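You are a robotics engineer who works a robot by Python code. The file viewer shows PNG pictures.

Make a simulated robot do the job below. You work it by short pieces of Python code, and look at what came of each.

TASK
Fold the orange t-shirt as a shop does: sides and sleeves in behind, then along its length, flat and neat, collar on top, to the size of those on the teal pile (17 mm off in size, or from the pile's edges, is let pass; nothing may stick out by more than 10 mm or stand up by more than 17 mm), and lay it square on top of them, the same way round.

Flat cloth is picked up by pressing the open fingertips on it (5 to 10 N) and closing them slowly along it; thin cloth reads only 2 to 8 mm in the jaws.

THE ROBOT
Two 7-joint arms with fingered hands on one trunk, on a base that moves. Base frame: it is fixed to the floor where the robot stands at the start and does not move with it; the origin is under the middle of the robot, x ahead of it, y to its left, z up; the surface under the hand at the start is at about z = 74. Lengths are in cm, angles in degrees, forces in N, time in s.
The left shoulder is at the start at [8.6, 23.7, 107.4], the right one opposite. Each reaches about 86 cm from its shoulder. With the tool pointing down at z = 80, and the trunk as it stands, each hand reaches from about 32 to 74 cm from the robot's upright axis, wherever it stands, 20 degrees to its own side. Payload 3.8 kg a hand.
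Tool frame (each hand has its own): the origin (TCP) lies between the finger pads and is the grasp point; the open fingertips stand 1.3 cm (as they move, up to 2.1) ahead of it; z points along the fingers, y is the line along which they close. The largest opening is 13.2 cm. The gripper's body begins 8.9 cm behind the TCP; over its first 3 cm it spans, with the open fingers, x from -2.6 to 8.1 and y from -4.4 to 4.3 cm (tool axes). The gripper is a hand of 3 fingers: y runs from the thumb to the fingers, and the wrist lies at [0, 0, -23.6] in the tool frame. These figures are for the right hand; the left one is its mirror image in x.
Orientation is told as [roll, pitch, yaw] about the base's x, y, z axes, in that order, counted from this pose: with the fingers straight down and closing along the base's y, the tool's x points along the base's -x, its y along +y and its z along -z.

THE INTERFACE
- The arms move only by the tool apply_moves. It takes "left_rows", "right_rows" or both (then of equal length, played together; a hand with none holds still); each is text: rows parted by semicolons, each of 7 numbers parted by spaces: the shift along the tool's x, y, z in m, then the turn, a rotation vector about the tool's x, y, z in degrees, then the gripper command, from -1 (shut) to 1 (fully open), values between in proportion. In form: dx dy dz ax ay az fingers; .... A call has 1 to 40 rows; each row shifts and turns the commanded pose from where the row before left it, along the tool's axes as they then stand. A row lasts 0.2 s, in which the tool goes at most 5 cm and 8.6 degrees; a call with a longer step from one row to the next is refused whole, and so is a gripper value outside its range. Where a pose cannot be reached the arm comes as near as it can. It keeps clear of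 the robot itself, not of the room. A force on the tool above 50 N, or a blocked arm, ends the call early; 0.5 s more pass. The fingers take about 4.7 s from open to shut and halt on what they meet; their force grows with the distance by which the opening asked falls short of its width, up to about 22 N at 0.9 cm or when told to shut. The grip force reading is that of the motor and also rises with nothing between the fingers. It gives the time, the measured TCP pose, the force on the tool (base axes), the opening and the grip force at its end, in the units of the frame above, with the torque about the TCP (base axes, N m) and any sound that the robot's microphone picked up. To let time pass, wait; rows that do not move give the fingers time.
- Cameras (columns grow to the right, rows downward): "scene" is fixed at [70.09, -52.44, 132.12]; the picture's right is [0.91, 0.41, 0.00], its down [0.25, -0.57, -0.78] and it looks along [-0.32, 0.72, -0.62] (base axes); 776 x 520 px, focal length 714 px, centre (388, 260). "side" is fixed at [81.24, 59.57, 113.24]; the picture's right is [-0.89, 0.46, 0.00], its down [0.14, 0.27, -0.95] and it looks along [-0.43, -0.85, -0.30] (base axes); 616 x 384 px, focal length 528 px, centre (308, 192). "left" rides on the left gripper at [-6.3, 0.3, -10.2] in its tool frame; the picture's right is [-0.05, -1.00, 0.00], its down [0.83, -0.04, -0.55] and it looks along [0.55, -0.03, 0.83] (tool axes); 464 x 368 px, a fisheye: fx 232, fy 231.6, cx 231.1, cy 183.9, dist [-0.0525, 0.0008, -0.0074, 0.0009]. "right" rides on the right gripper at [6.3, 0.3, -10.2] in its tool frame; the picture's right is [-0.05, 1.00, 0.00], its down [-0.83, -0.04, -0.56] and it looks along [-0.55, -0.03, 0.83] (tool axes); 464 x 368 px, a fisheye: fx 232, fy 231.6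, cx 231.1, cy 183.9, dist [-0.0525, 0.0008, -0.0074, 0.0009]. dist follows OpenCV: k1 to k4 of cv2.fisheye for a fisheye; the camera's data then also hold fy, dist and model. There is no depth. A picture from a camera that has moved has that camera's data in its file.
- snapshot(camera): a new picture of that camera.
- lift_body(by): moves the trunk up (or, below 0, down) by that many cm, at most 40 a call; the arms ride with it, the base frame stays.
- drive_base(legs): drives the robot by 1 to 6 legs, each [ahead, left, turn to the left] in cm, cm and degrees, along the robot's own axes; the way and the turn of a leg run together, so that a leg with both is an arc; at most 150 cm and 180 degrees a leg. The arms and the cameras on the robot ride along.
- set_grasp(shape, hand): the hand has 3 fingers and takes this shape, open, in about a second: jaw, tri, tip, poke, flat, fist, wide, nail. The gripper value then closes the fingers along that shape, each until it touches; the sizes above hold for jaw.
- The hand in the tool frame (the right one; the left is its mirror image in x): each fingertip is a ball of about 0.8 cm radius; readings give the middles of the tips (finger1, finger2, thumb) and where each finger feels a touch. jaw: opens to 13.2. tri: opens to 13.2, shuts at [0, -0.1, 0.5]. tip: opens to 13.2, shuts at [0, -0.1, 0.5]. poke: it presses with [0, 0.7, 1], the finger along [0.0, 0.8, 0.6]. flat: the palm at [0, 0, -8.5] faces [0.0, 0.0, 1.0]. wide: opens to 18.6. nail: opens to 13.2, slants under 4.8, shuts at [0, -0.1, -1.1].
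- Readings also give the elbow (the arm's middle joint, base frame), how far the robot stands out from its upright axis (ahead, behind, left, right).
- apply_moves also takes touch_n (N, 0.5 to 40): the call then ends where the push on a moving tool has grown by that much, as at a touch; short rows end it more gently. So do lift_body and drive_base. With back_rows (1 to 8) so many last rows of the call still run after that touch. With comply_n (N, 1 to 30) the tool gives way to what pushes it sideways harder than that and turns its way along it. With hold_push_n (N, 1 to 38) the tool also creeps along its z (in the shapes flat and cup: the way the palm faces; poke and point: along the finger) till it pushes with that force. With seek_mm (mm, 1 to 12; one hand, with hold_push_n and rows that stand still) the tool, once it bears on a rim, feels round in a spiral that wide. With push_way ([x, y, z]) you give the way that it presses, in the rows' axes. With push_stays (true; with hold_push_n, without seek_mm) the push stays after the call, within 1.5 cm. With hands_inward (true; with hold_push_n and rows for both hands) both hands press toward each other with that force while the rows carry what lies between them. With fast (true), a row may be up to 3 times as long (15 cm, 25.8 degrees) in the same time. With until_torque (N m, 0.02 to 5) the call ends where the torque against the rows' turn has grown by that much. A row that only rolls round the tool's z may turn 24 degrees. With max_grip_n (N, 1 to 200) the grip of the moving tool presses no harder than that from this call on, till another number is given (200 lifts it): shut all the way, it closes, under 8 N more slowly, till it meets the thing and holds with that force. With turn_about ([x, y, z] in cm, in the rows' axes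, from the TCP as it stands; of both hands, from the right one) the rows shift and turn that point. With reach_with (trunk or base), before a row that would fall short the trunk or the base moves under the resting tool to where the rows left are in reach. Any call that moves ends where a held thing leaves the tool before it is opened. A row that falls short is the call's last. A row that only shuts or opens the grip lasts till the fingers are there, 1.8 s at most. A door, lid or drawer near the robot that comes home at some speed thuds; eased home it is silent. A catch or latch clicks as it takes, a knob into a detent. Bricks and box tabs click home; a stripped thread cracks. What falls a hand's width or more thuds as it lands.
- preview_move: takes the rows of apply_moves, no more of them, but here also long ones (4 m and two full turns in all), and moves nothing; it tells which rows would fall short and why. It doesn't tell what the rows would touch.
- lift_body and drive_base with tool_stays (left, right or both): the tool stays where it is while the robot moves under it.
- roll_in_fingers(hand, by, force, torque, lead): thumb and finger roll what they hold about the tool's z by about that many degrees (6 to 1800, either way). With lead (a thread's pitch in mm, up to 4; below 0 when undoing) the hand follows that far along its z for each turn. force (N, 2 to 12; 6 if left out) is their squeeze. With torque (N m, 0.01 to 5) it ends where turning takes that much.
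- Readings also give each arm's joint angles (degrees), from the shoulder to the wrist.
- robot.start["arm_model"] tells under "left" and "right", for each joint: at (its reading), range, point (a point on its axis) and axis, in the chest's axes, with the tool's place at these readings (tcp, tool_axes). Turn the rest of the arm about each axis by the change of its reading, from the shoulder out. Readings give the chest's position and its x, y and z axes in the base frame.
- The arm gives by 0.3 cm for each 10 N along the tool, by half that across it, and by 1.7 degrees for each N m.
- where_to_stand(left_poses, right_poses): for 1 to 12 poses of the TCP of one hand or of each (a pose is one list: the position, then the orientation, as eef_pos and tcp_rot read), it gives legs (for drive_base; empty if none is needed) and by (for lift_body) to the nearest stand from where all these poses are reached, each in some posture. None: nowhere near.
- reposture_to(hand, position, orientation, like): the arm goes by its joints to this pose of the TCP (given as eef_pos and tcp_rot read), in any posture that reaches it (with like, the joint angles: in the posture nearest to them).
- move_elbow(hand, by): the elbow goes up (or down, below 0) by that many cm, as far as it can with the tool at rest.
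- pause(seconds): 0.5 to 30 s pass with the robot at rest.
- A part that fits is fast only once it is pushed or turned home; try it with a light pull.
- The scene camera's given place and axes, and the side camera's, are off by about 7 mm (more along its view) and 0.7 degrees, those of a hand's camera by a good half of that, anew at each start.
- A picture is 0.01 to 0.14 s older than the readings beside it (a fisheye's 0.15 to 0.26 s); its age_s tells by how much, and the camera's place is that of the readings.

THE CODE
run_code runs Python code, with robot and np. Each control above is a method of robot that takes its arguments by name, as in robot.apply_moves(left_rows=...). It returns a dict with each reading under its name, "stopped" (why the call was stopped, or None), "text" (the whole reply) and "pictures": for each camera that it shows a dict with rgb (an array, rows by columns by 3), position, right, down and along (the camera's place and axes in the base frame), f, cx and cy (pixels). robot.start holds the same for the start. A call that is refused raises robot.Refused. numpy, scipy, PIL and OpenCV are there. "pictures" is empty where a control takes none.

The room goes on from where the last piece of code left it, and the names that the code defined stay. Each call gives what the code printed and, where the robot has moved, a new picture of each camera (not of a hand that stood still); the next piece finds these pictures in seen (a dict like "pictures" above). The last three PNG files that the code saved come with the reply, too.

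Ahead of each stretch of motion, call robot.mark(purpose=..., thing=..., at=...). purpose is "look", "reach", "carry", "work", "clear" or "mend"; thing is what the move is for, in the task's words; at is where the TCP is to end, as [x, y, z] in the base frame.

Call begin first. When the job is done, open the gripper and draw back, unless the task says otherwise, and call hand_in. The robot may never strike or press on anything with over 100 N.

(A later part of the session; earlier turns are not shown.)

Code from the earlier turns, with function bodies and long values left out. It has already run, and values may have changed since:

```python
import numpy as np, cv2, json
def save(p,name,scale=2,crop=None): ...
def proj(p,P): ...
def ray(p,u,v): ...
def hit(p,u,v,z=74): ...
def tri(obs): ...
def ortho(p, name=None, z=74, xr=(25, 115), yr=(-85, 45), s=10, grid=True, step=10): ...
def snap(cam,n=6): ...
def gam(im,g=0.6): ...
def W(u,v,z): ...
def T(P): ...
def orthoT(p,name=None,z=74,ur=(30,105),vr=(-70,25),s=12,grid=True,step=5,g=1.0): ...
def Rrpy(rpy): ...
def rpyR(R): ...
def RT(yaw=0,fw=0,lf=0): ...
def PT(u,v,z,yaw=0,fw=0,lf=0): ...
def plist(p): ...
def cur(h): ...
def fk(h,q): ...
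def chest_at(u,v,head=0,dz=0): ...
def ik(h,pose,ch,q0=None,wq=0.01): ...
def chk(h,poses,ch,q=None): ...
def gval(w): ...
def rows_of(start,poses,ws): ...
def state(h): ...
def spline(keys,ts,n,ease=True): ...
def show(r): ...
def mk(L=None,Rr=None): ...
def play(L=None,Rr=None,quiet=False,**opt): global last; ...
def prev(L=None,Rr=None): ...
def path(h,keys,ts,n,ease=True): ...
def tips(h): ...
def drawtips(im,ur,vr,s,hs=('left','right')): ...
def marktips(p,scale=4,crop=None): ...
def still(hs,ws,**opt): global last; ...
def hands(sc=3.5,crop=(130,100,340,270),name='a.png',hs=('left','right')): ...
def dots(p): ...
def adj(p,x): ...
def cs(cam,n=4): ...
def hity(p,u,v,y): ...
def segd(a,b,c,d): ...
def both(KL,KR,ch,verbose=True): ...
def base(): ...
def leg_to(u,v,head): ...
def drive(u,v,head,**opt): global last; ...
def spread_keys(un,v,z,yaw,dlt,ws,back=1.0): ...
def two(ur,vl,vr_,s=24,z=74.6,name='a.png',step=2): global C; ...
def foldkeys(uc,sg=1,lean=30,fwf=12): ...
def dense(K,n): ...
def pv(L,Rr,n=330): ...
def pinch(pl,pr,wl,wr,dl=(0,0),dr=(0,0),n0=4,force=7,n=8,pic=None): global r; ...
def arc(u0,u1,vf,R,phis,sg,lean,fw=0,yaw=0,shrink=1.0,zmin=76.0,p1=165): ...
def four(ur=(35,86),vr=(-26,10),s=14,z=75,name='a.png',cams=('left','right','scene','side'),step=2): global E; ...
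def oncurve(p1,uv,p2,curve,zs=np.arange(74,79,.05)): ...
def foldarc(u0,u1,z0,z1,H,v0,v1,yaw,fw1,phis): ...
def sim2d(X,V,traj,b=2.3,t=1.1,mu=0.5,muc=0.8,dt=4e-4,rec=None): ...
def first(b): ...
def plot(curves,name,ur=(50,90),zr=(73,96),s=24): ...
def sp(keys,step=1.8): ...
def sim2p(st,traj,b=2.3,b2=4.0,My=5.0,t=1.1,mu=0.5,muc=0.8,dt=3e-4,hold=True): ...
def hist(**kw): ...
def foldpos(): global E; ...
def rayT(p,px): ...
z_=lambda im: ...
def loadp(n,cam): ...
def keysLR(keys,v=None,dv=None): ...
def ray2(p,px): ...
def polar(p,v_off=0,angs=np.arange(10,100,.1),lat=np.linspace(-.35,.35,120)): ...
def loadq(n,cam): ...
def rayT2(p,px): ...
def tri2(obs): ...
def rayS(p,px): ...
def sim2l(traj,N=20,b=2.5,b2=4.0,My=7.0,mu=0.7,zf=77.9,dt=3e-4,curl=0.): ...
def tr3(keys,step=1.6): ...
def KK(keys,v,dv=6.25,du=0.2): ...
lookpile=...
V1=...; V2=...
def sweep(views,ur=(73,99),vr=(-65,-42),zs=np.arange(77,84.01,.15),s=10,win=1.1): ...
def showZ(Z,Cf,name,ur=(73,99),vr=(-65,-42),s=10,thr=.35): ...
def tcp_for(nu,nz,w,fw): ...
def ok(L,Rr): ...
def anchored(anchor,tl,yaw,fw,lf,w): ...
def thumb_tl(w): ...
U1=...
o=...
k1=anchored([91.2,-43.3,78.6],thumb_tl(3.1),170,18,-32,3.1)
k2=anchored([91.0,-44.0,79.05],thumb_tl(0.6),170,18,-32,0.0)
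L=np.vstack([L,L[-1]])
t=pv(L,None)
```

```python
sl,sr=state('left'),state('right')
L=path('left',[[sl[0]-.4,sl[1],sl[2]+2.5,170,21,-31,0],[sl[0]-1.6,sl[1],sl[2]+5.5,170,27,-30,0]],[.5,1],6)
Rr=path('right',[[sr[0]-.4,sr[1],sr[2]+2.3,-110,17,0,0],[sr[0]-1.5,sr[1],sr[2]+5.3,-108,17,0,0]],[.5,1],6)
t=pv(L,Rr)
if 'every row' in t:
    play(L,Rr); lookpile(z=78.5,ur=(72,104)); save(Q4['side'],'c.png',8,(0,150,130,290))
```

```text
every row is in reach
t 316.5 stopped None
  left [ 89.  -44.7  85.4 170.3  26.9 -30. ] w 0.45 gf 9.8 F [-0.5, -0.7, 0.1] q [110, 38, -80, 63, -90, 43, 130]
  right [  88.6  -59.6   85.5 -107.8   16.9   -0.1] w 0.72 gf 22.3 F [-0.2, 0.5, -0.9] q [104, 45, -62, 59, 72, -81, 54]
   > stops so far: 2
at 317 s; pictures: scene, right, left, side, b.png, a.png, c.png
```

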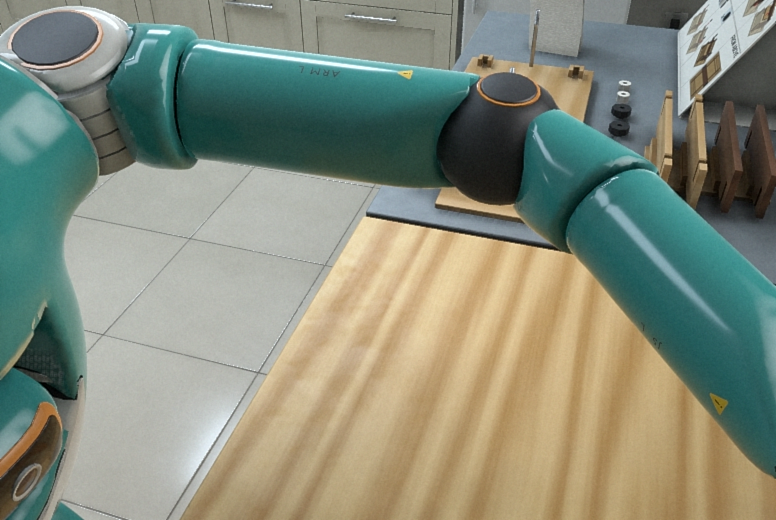

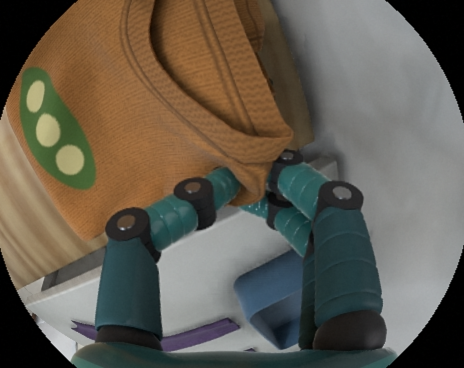

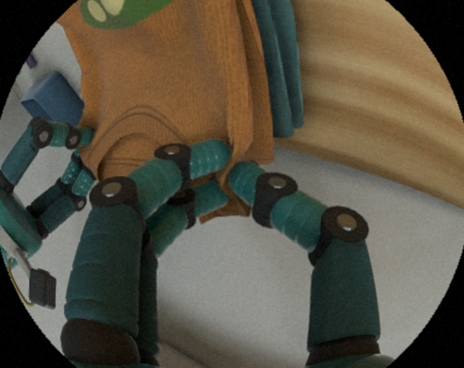

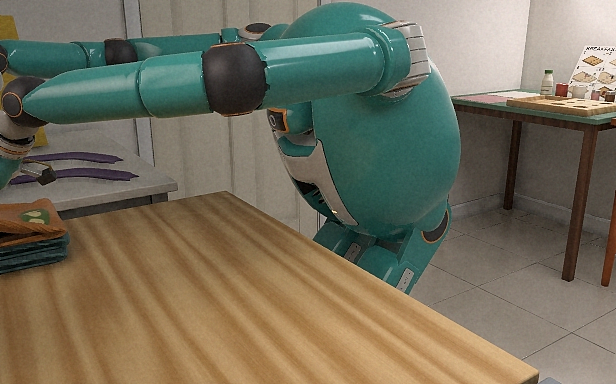

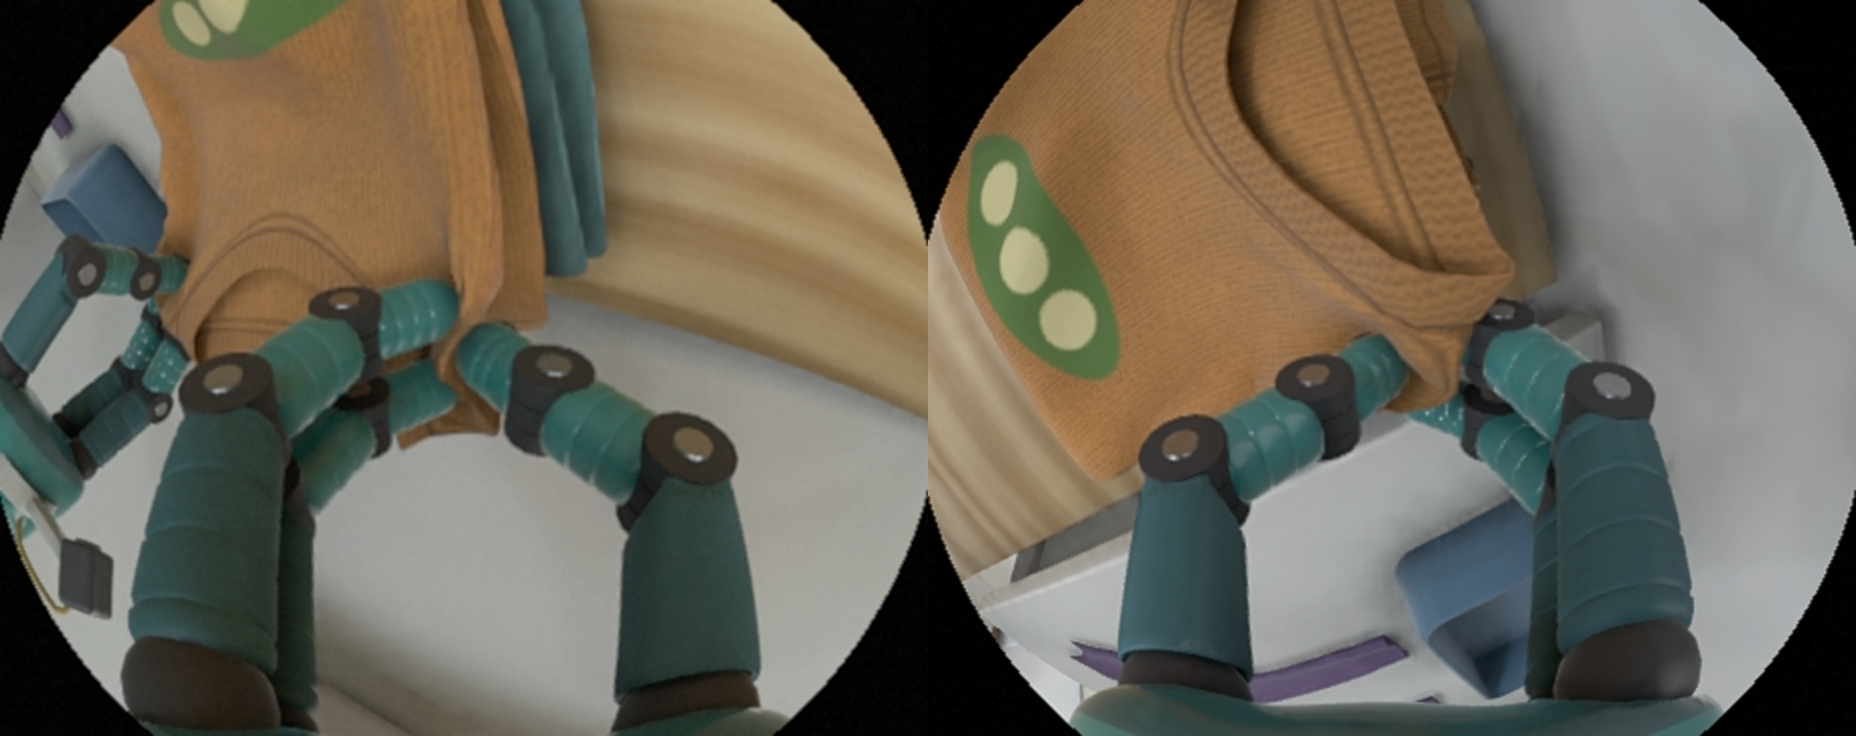

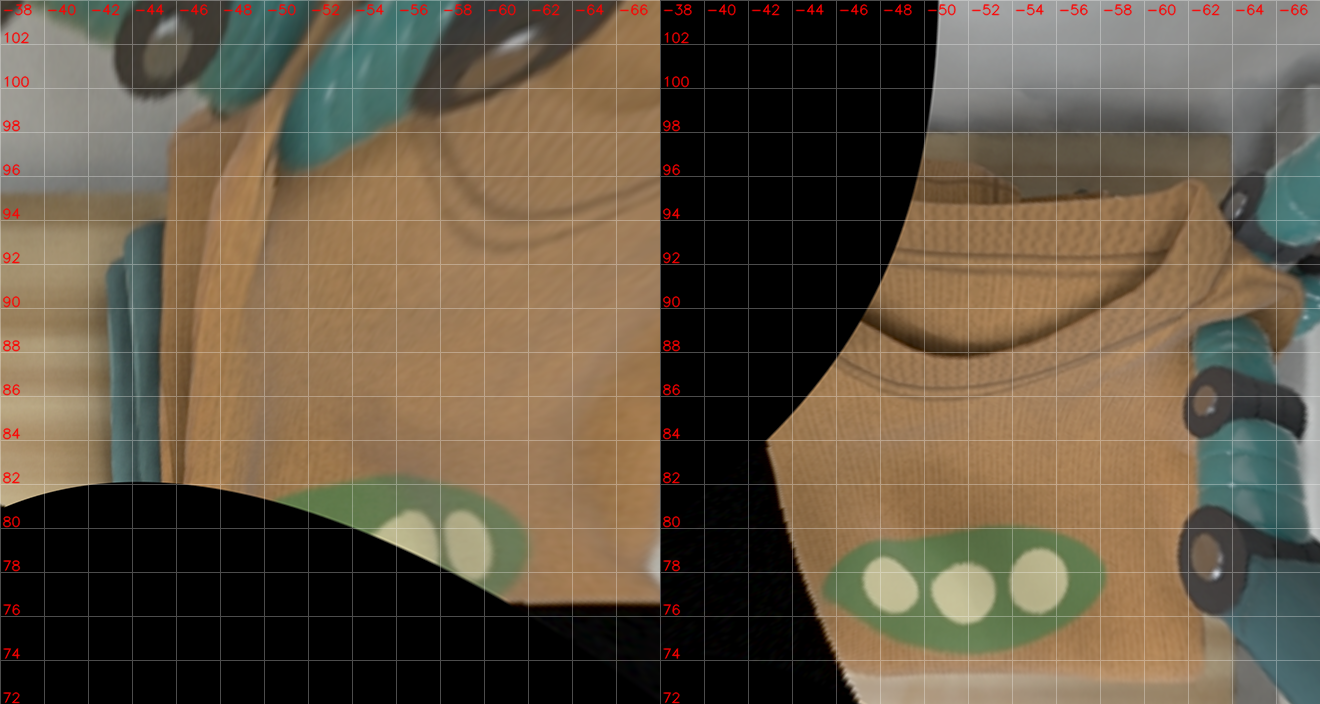

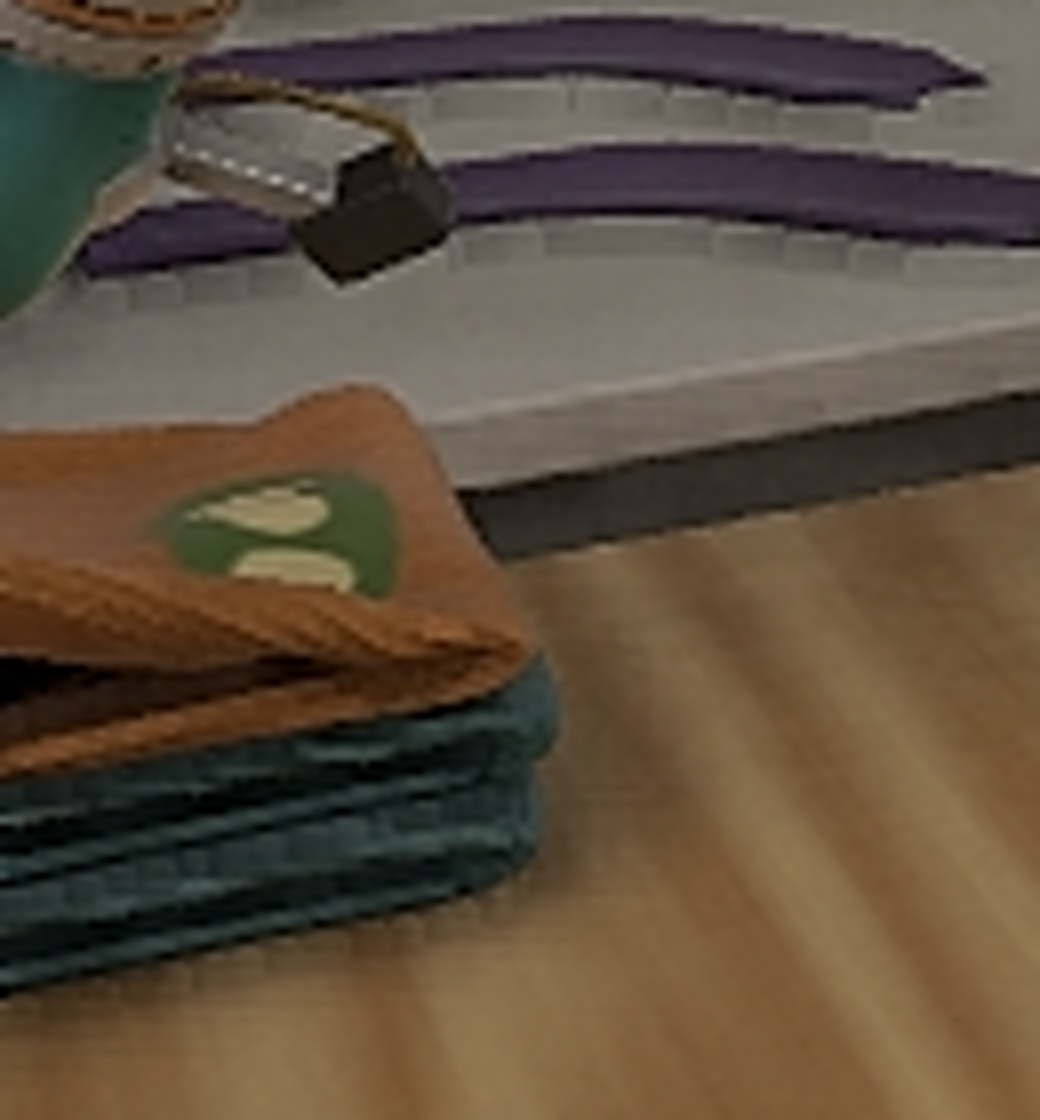

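```python
def floor_(u): return np.interp(u,[73.6,74.4,75.5,95,96.5],[74.5,77.2,78.1,78.1,77.0])
def sim2s(st,traj,b=2.2,b2=4.0,My=6.0,t=1.3,mu=0.7,muc=0.7,dt=3e-4):
    X,V,P=st; g=981.; EI=g*b**3; K2=g*b2**3; k=1.2e6; N=len(X); out=[]; ay=My*g/K2
    for j in range(len(traj)-1):
        ns=int(0.2/dt)
        for i in range(ns):
            f=(i+1)/ns; p=traj[j]*(1-f)+traj[j+1]*f
            d=X[1:]-X[:-1]; l=np.sqrt((d*d).sum(1)); e=d/l[:,None]; n=np.stack([-e[:,1],e[:,0]],1)
            F=np.zeros_like(X); F[:,1]=-g; dv=V[1:]-V[:-1]
            fs=(k*(l-1)+60*(dv*e).sum(1))[:,None]*e
            th=np.arctan2(e[:-1,0]*e[1:,1]-e[:-1,1]*e[1:,0],(e[:-1]*e[1:]).sum(1)); om=(dv*n).sum(1)
            P[:]=np.clip(P,th-ay,th+ay); M=EI*th+K2*(th-P)+50*(om[1:]-om[:-1])
            tq=np.zeros(N-1); tq[:-1]+=M; tq[1:]-=M; fs=fs-tq[:,None]*n
            F[:-1]+=fs; F[1:]-=fs; V+=dt*(F-5*V)
            im=int(np.argmin(X[:,0])); fl=floor_(X[:,0]); mm=np.full(N,mu); top=np.zeros(N,bool)
            if im>3: top[:im-2]=True; fl[top]+=t; mm[top]=muc
            zn=X[:,1]+dt*V[:,1]; pen=np.clip((fl-zn)/dt,0,None); pen=np.minimum(pen,np.abs(V[:,1])+1)
            V[:,1]+=pen; fr=np.sign(V[:,0])*np.minimum(np.abs(V[:,0]),mm*pen); V[:,0]-=fr
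            lo=(~top)&(pen>0)
            if lo.any() and top.any():
                V[lo,0]+=fr[top].sum()/lo.sum(); ex=pen[top].sum()/lo.sum(); V[lo,0]-=np.sign(V[lo,0])*np.minimum(np.abs(V[lo,0]),mu*ex)
            X+=dt*V; X[0]=p[:2]; V[0]=0
        out.append(X.copy())
    return out
def init_s(**kw):
    pts=np.array([(90.3,79.9),(77.5,79.9),(76,80.0),(75.3,79.2),(76,78.2),(78,78.1),(99,78.1)]); d=np.r_[0,np.cumsum(np.linalg.norm(np.diff(pts,axis=0),axis=1))]
    X=np.stack([np.interp(np.arange(39),d,pts[:,i]) for i in (0,1)],1); e=np.diff(X,axis=0); th=np.arctan2(e[:-1,0]*e[1:,1]-e[:-1,1]*e[1:,0],(e[:-1]*e[1:]).sum(1))
    st=[X,np.zeros_like(X),th.copy()]; sim2s(st,np.array([(90.3,79.9),(90.3,79.9),(90,82.4),(88.7,85.2),(88.7,85.2)]),**kw); return st
M_=[dict(b=2.2,My=6,mu=.7),dict(b=1.8,My=10,mu=.5),dict(b=2.2,My=6,mu=1.0,muc=1.0)]
ST=[init_s(**kw) for kw in M_]
print([(s[0][:,0].min().round(1),s[0][-1,0].round(1)) for s in ST])
for back in ([(88.7,85.2),(83,92),(76,95.5),(71,96.5)],[(88.7,85.2),(83,92),(75,95),(67,94)],[(88.7,85.2),(83,92.5),(76,97),(70,99.5)],[(88.7,85.2),(83,92),(75,95.5),(65,96)]):
    for kw,s0 in zip(M_,ST):
        st=[a.copy() for a in s0]; tr=sp(back,2.4); o=sim2s(st,np.vstack([tr,tr[-1]]),**kw); X=st[0]
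        print(back[-1],kw,'hem moved %.1f'%(X[-1,0]-s0[0][-1,0]),'contact %.1f'%X[X[:,1]<78.4][:,0].min())
plot(o,'a.png',ur=(60,100),zr=(74,100))
```

```text
[(np.float64(75.7), np.float64(97.3)), (np.float64(75.7), np.float64(97.4)), (np.float64(75.7), np.float64(97.3))]
(71, 96.5) {'b': 2.2, 'My': 6, 'mu': 0.7} hem moved 0.0 contact 82.4
(71, 96.5) {'b': 1.8, 'My': 10, 'mu': 0.5} hem moved -0.1 contact 82.3
(71, 96.5) {'b': 2.2, 'My': 6, 'mu': 1.0, 'muc': 1.0} hem moved 0.0 contact 82.4
(67, 94) {'b': 2.2, 'My': 6, 'mu': 0.7} hem moved -0.1 contact 81.2
(67, 94) {'b': 1.8, 'My': 10, 'mu': 0.5} hem moved -1.5 contact 78.8
(67, 94) {'b': 2.2, 'My': 6, 'mu': 1.0, 'muc': 1.0} hem moved 0.0 contact 81.3
(70, 99.5) {'b': 2.2, 'My': 6, 'mu': 0.7} hem moved -1.8 contact 84.5
(70, 99.5) {'b': 1.8, 'My': 10, 'mu': 0.5} hem moved -3.1 contact 82.2
(70, 99.5) {'b': 2.2, 'My': 6, 'mu': 1.0, 'muc': 1.0} hem moved -0.9 contact 85.3
(65, 96) {'b': 2.2, 'My': 6, 'mu': 0.7} hem moved -4.5 contact 77.8
(65, 96) {'b': 1.8, 'My': 10, 'mu': 0.5} hem moved -5.8 contact 76.5
(65, 96) {'b': 2.2, 'My': 6, 'mu': 1.0, 'muc': 1.0} hem moved -3.5 contact 79.7
at 317 s; pictures: a.png
```

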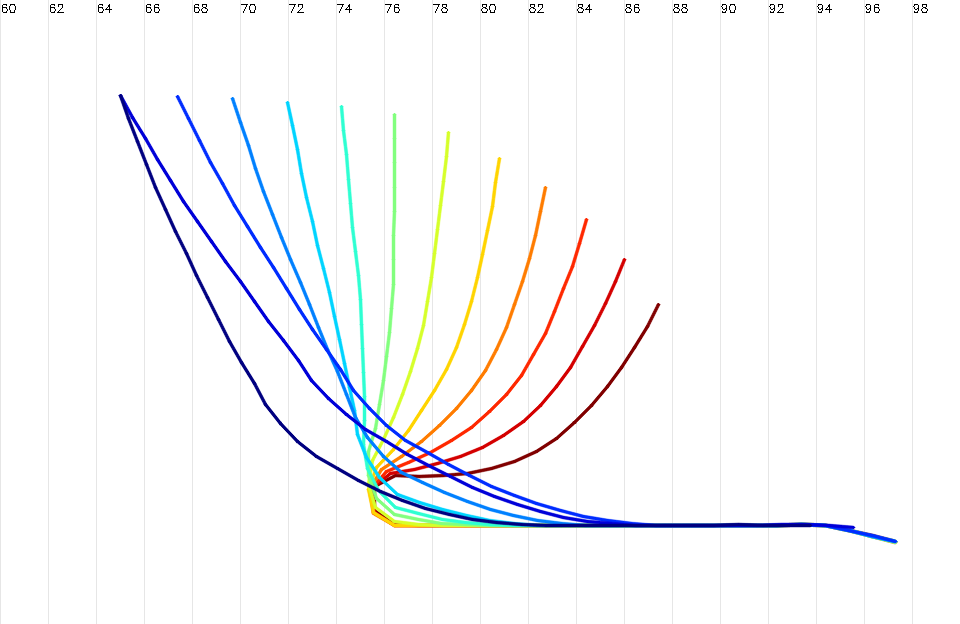

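```python
def LR(keys):
    "keys: u,z, left fw, left lf, right fw, right yaw, mid v, half spacing, du"
    return ([[k[0]+k[8],k[6]+k[7],k[1],170,k[2],k[3],0] for k in keys],[[k[0]-k[8],k[6]-k[7],k[1],k[5],k[4],0,0] for k in keys])
kl,kr=LR([(83.5,91.5,38,-28,10,-104,-52.4,7.2,.2),(76.5,94.8,46,-26,3,-100,-52.6,7.2,.1),(70.5,95.5,48,-25,-3,-97,-52.8,7.2,0)])
L=path('left',kl,[.38,.72,1],14); Rr=path('right',kr,[.38,.72,1],14)
kl2,kr2=LR([(65,95.5,48,-25,-3,-97,-52.8,7.2,0)])
t=pv(np.vstack([L,kl2]),np.vstack([Rr,kr2]),500)
if 'every row' in t:
    play(L,Rr); lookpile(z=78.5,ur=(72,104)); save(Q4['side'],'c.png',5,(0,90,220,290))
```

```text
every row is in reach
t 319.9 stopped None
  left [ 70.4 -45.6  95.4 169.7  48.2 -25.5] w 0.36 gf 9.5 F [-0.3, -0.2, -0.4] q [92, 41, -52, 125, -147, 87, 171]
  right [ 70.6 -60.   95.5 -97.3  -3.1   0.2] w 0.54 gf 21.7 F [-0.2, 0.0, -1.4] q [112, 63, -64, 90, 100, -103, 62]
   > stops so far: 2
at 320 s; pictures: scene, right, left, side, b.png, a.png, c.png
```

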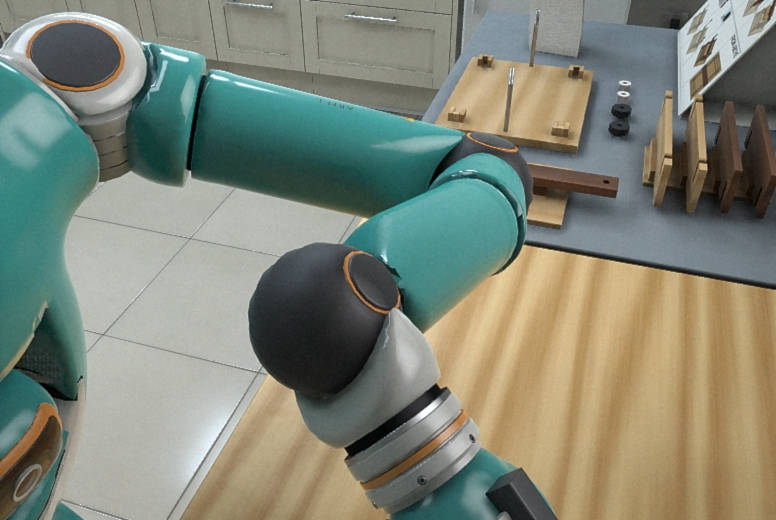

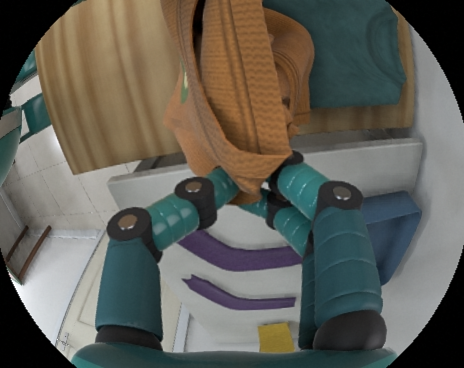

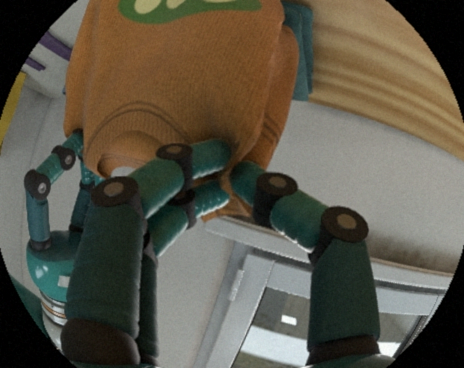

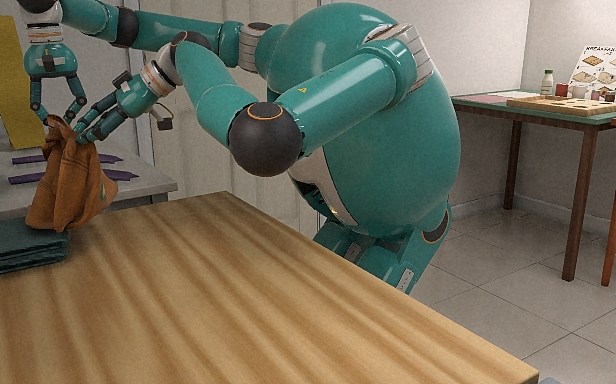

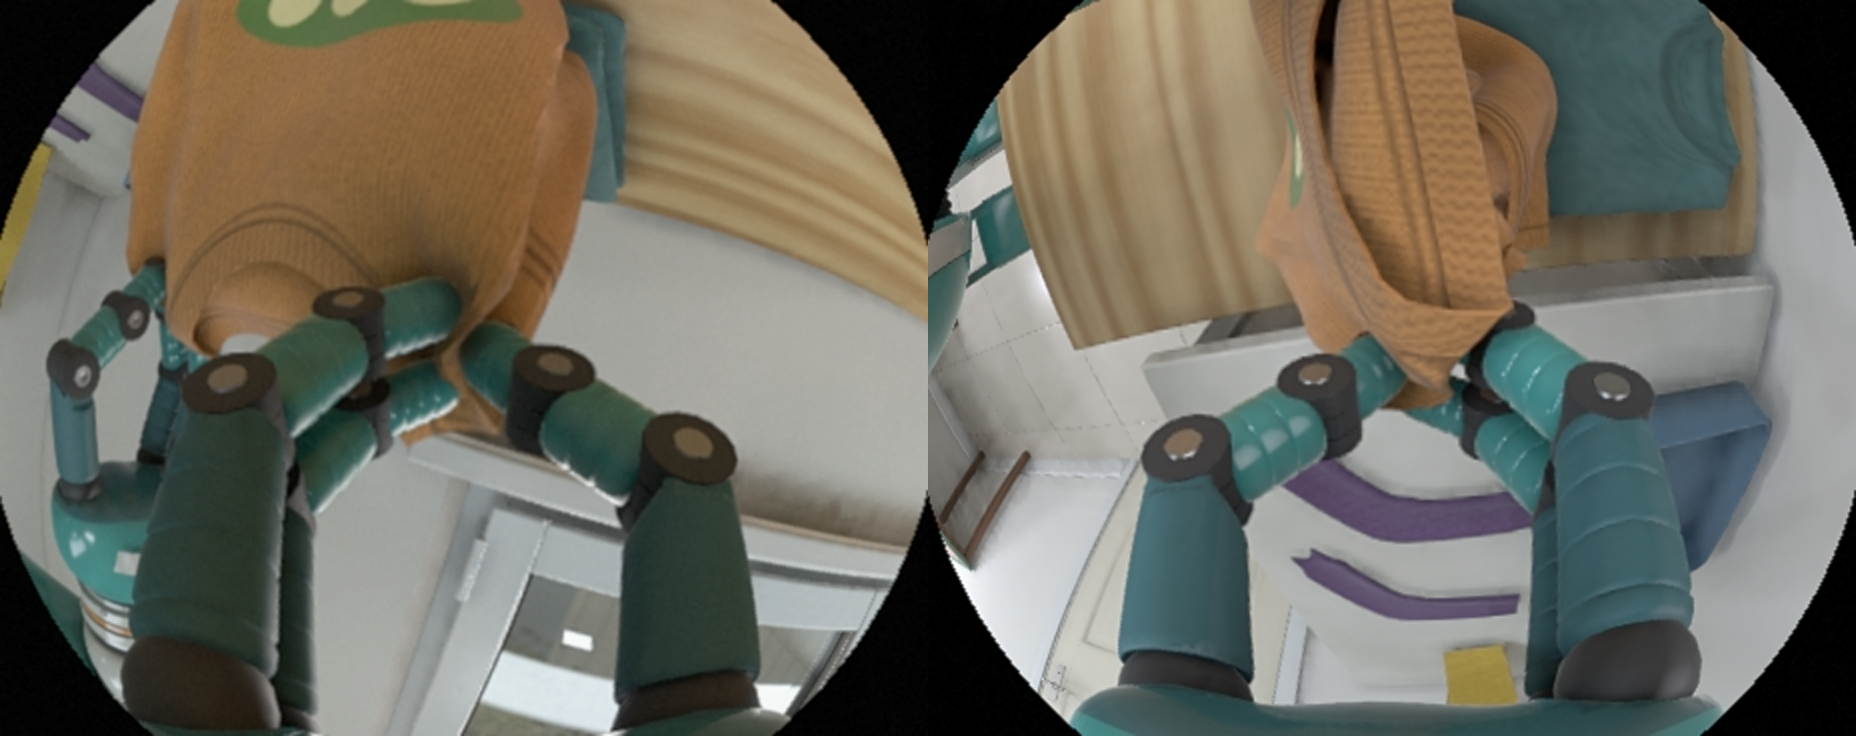

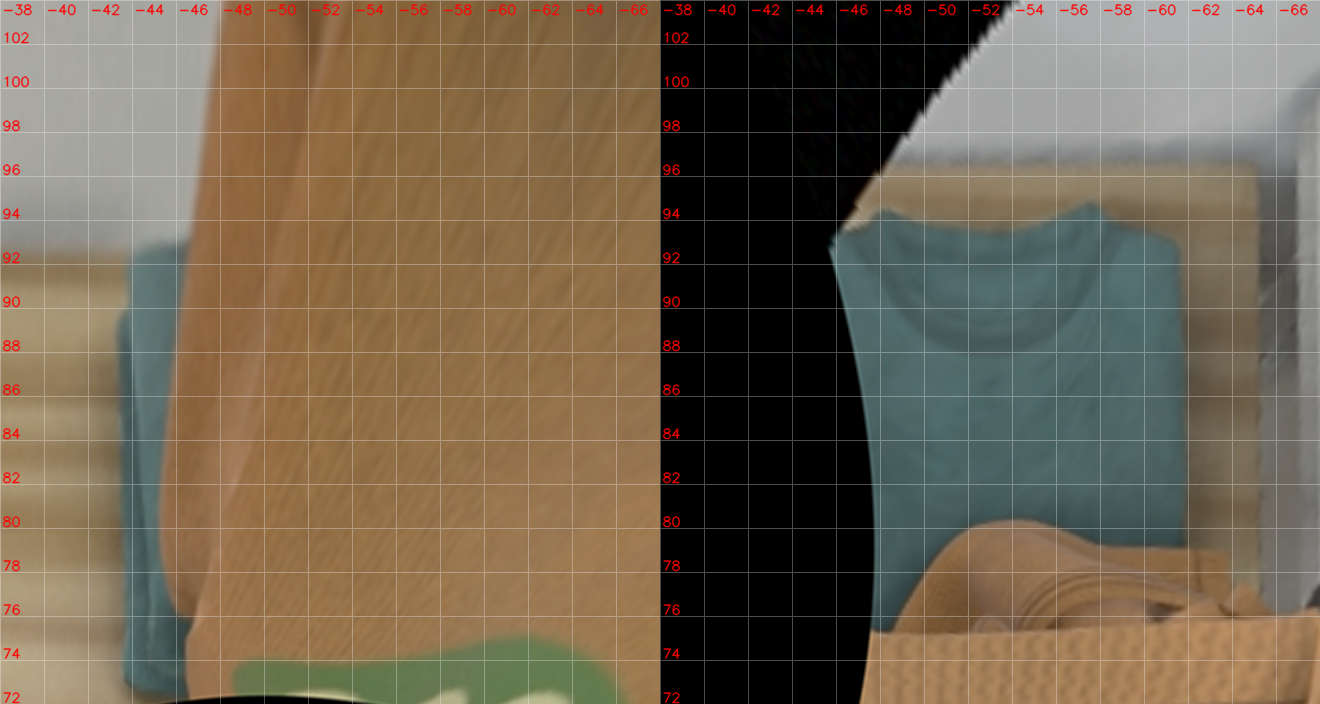

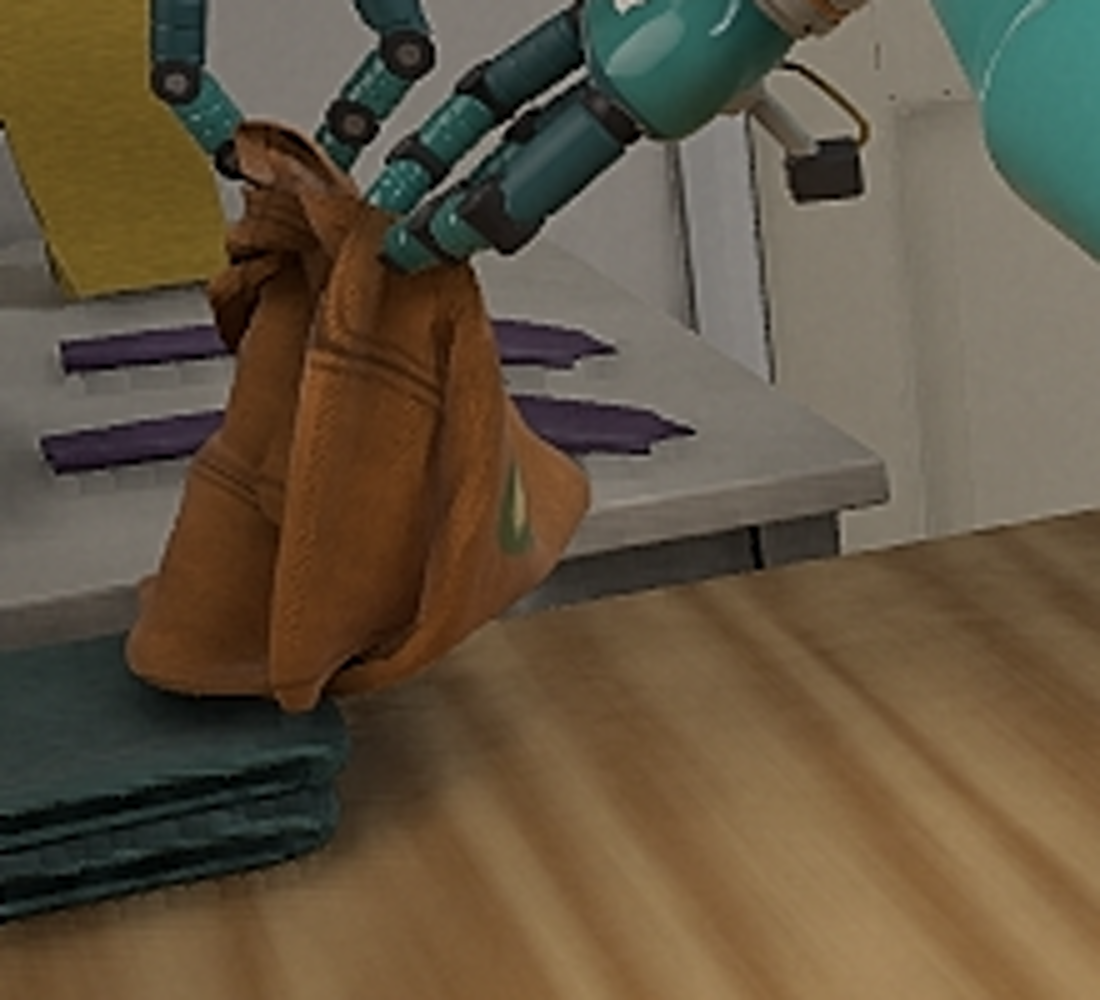

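```python
sd_=cs('side',16)
save({'rgb':gam(sd_['rgb'],.7)},'a.png',9,(10,100,135,245))
save({'rgb':gam(snap('right',10)['rgb'],.7)},'b.png',6,(150,0,330,230))
save({'rgb':gam(snap('left',10)['rgb'],.7)},'c.png',5,(40,0,330,240))
```

```text
at 323 s; pictures: a.png, b.png, c.png
```

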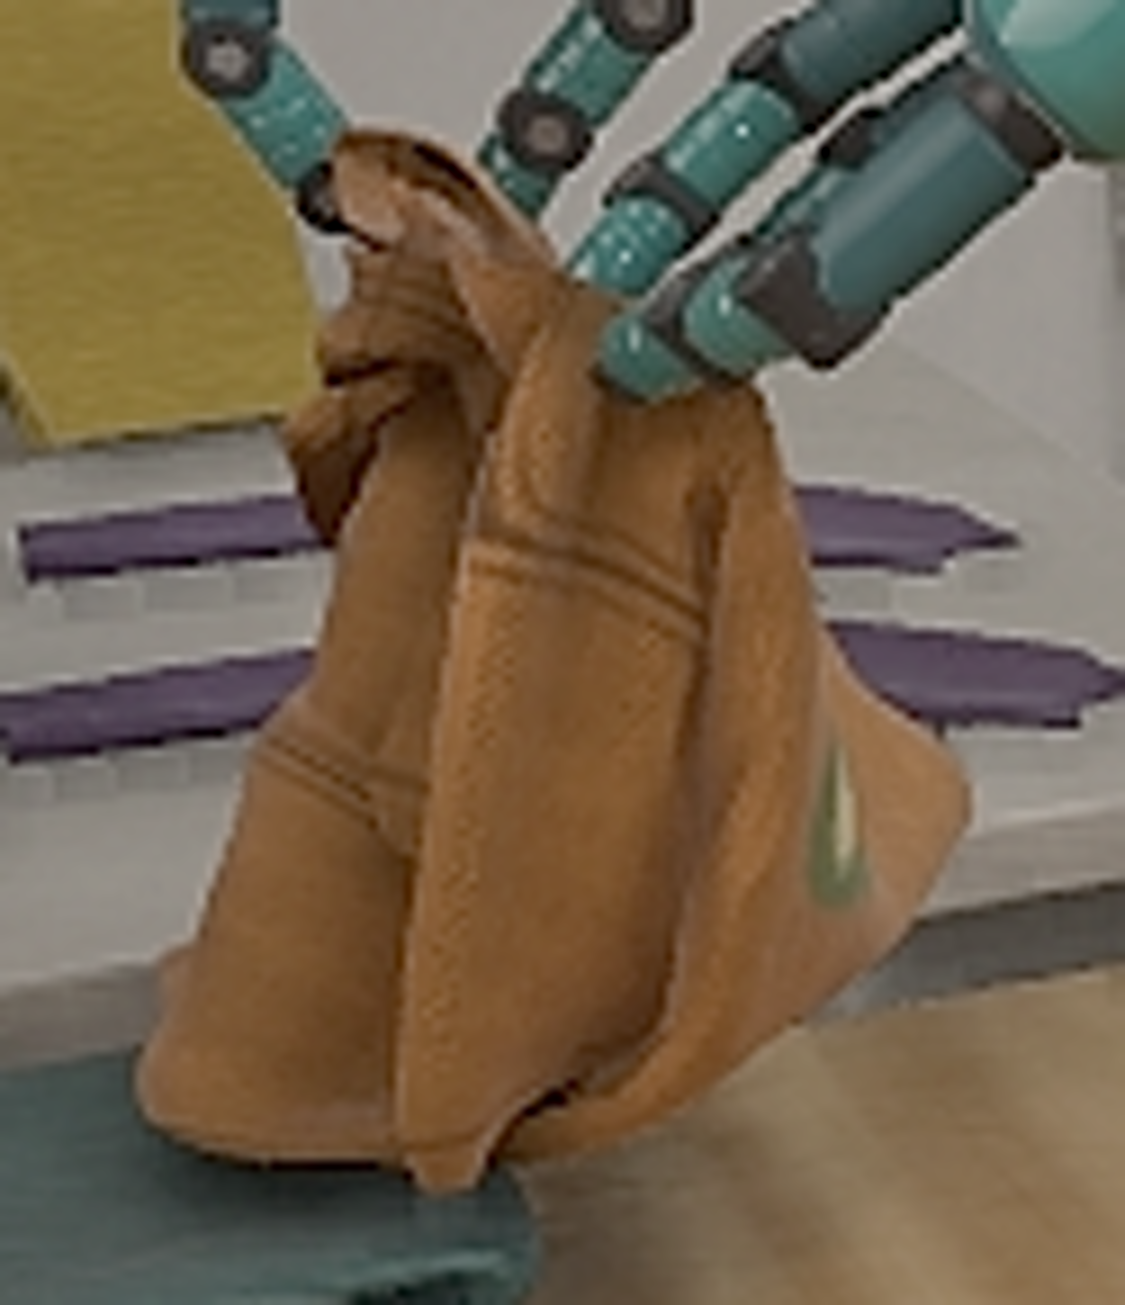

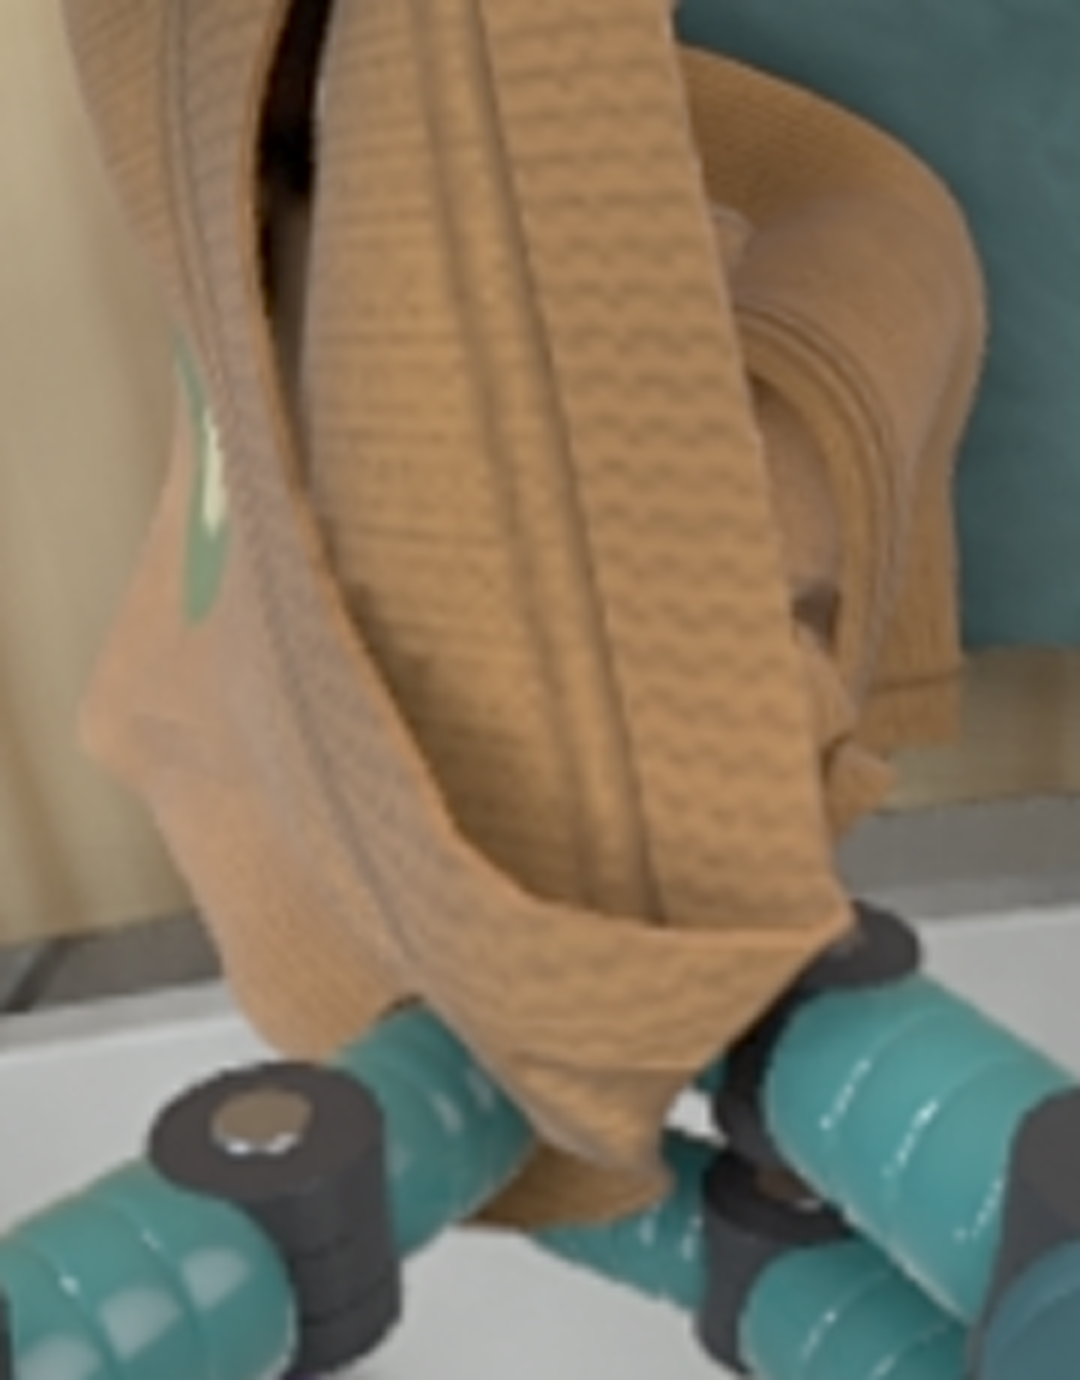

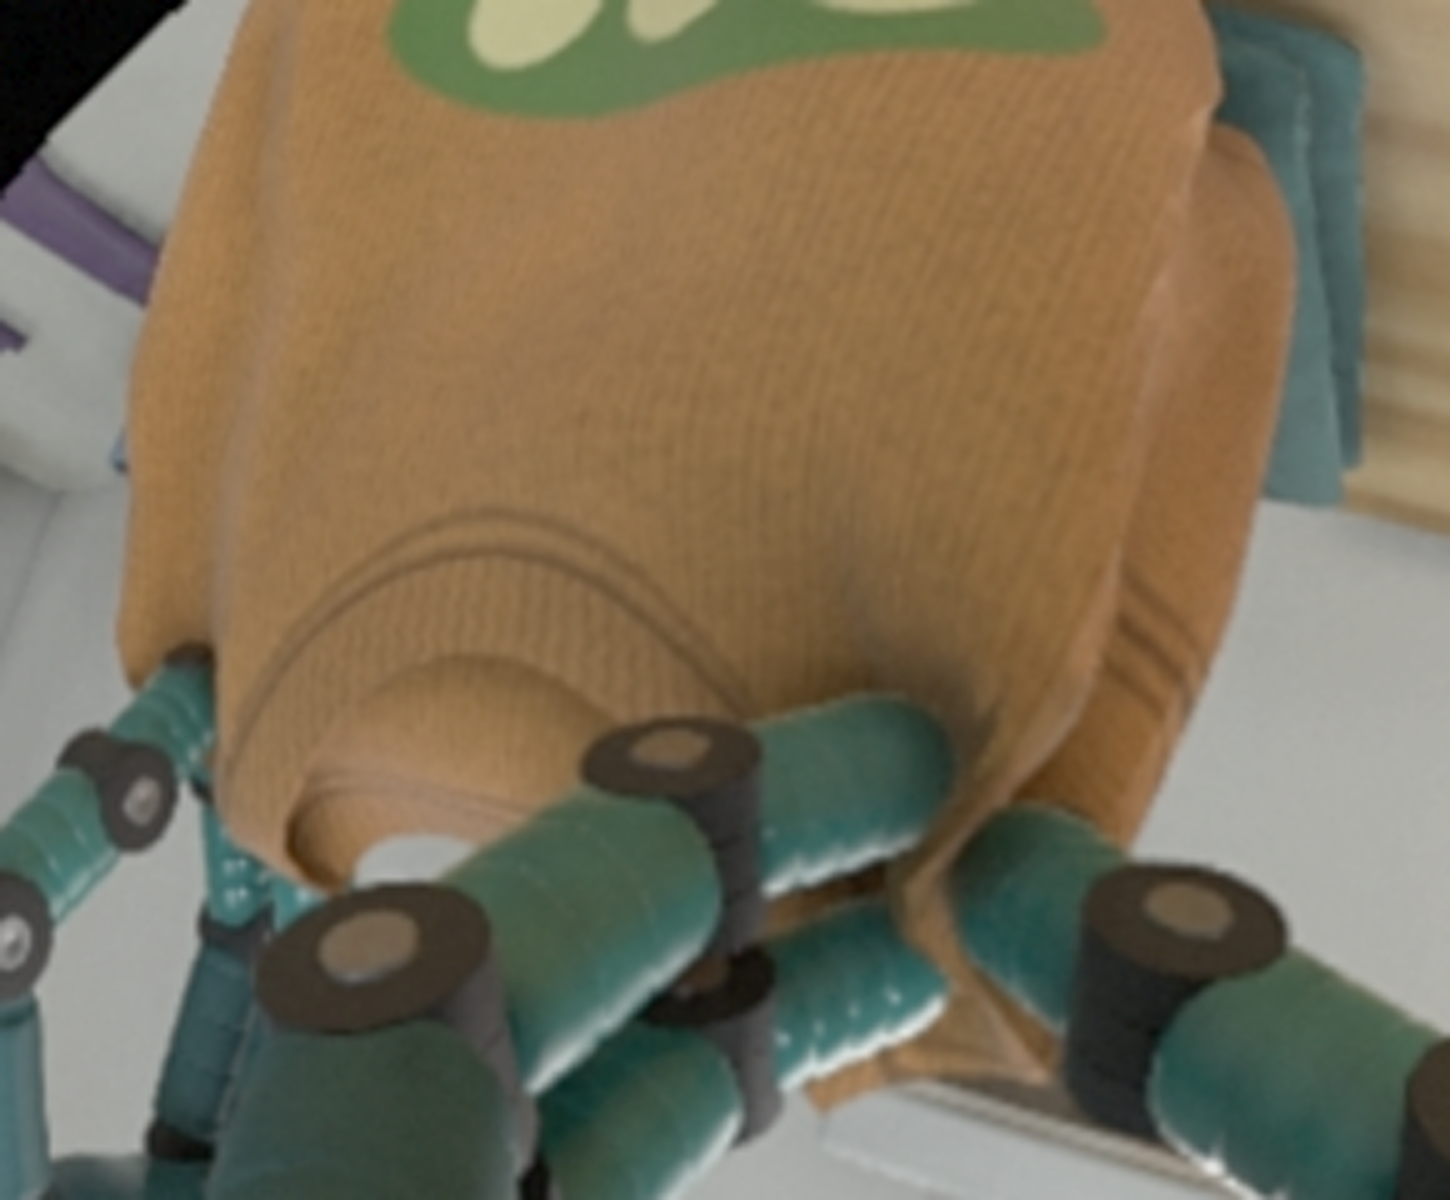

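```python
print(state('left'),state('right'),base())
ps={c:cs(c,3) for c in ['scene','side','left','right']}
from PIL import Image
Image.fromarray(np.asarray(ps['scene']['rgb']).astype(np.uint8)).resize((1552,1040),Image.LANCZOS).save('a.png')
Image.fromarray(np.asarray(ps['side']['rgb']).astype(np.uint8)).resize((1232,768),Image.LANCZOS).save('b.png')
im=np.hstack([np.asarray(ps['left']['rgb']),np.asarray(ps['right']['rgb'])]).astype(np.uint8)
Image.fromarray(im).resize((1856,736),Image.LANCZOS).save('c.png')
```

```text
[ 70.4  -45.56  95.44 169.74  48.19 -25.49   0.  ] [ 70.57 -59.97  95.54 -97.31  -3.1    0.2    0.  ] [ 16.75 -41.54  -0.2 ]
at 323 s; pictures: a.png, b.png, c.png
```

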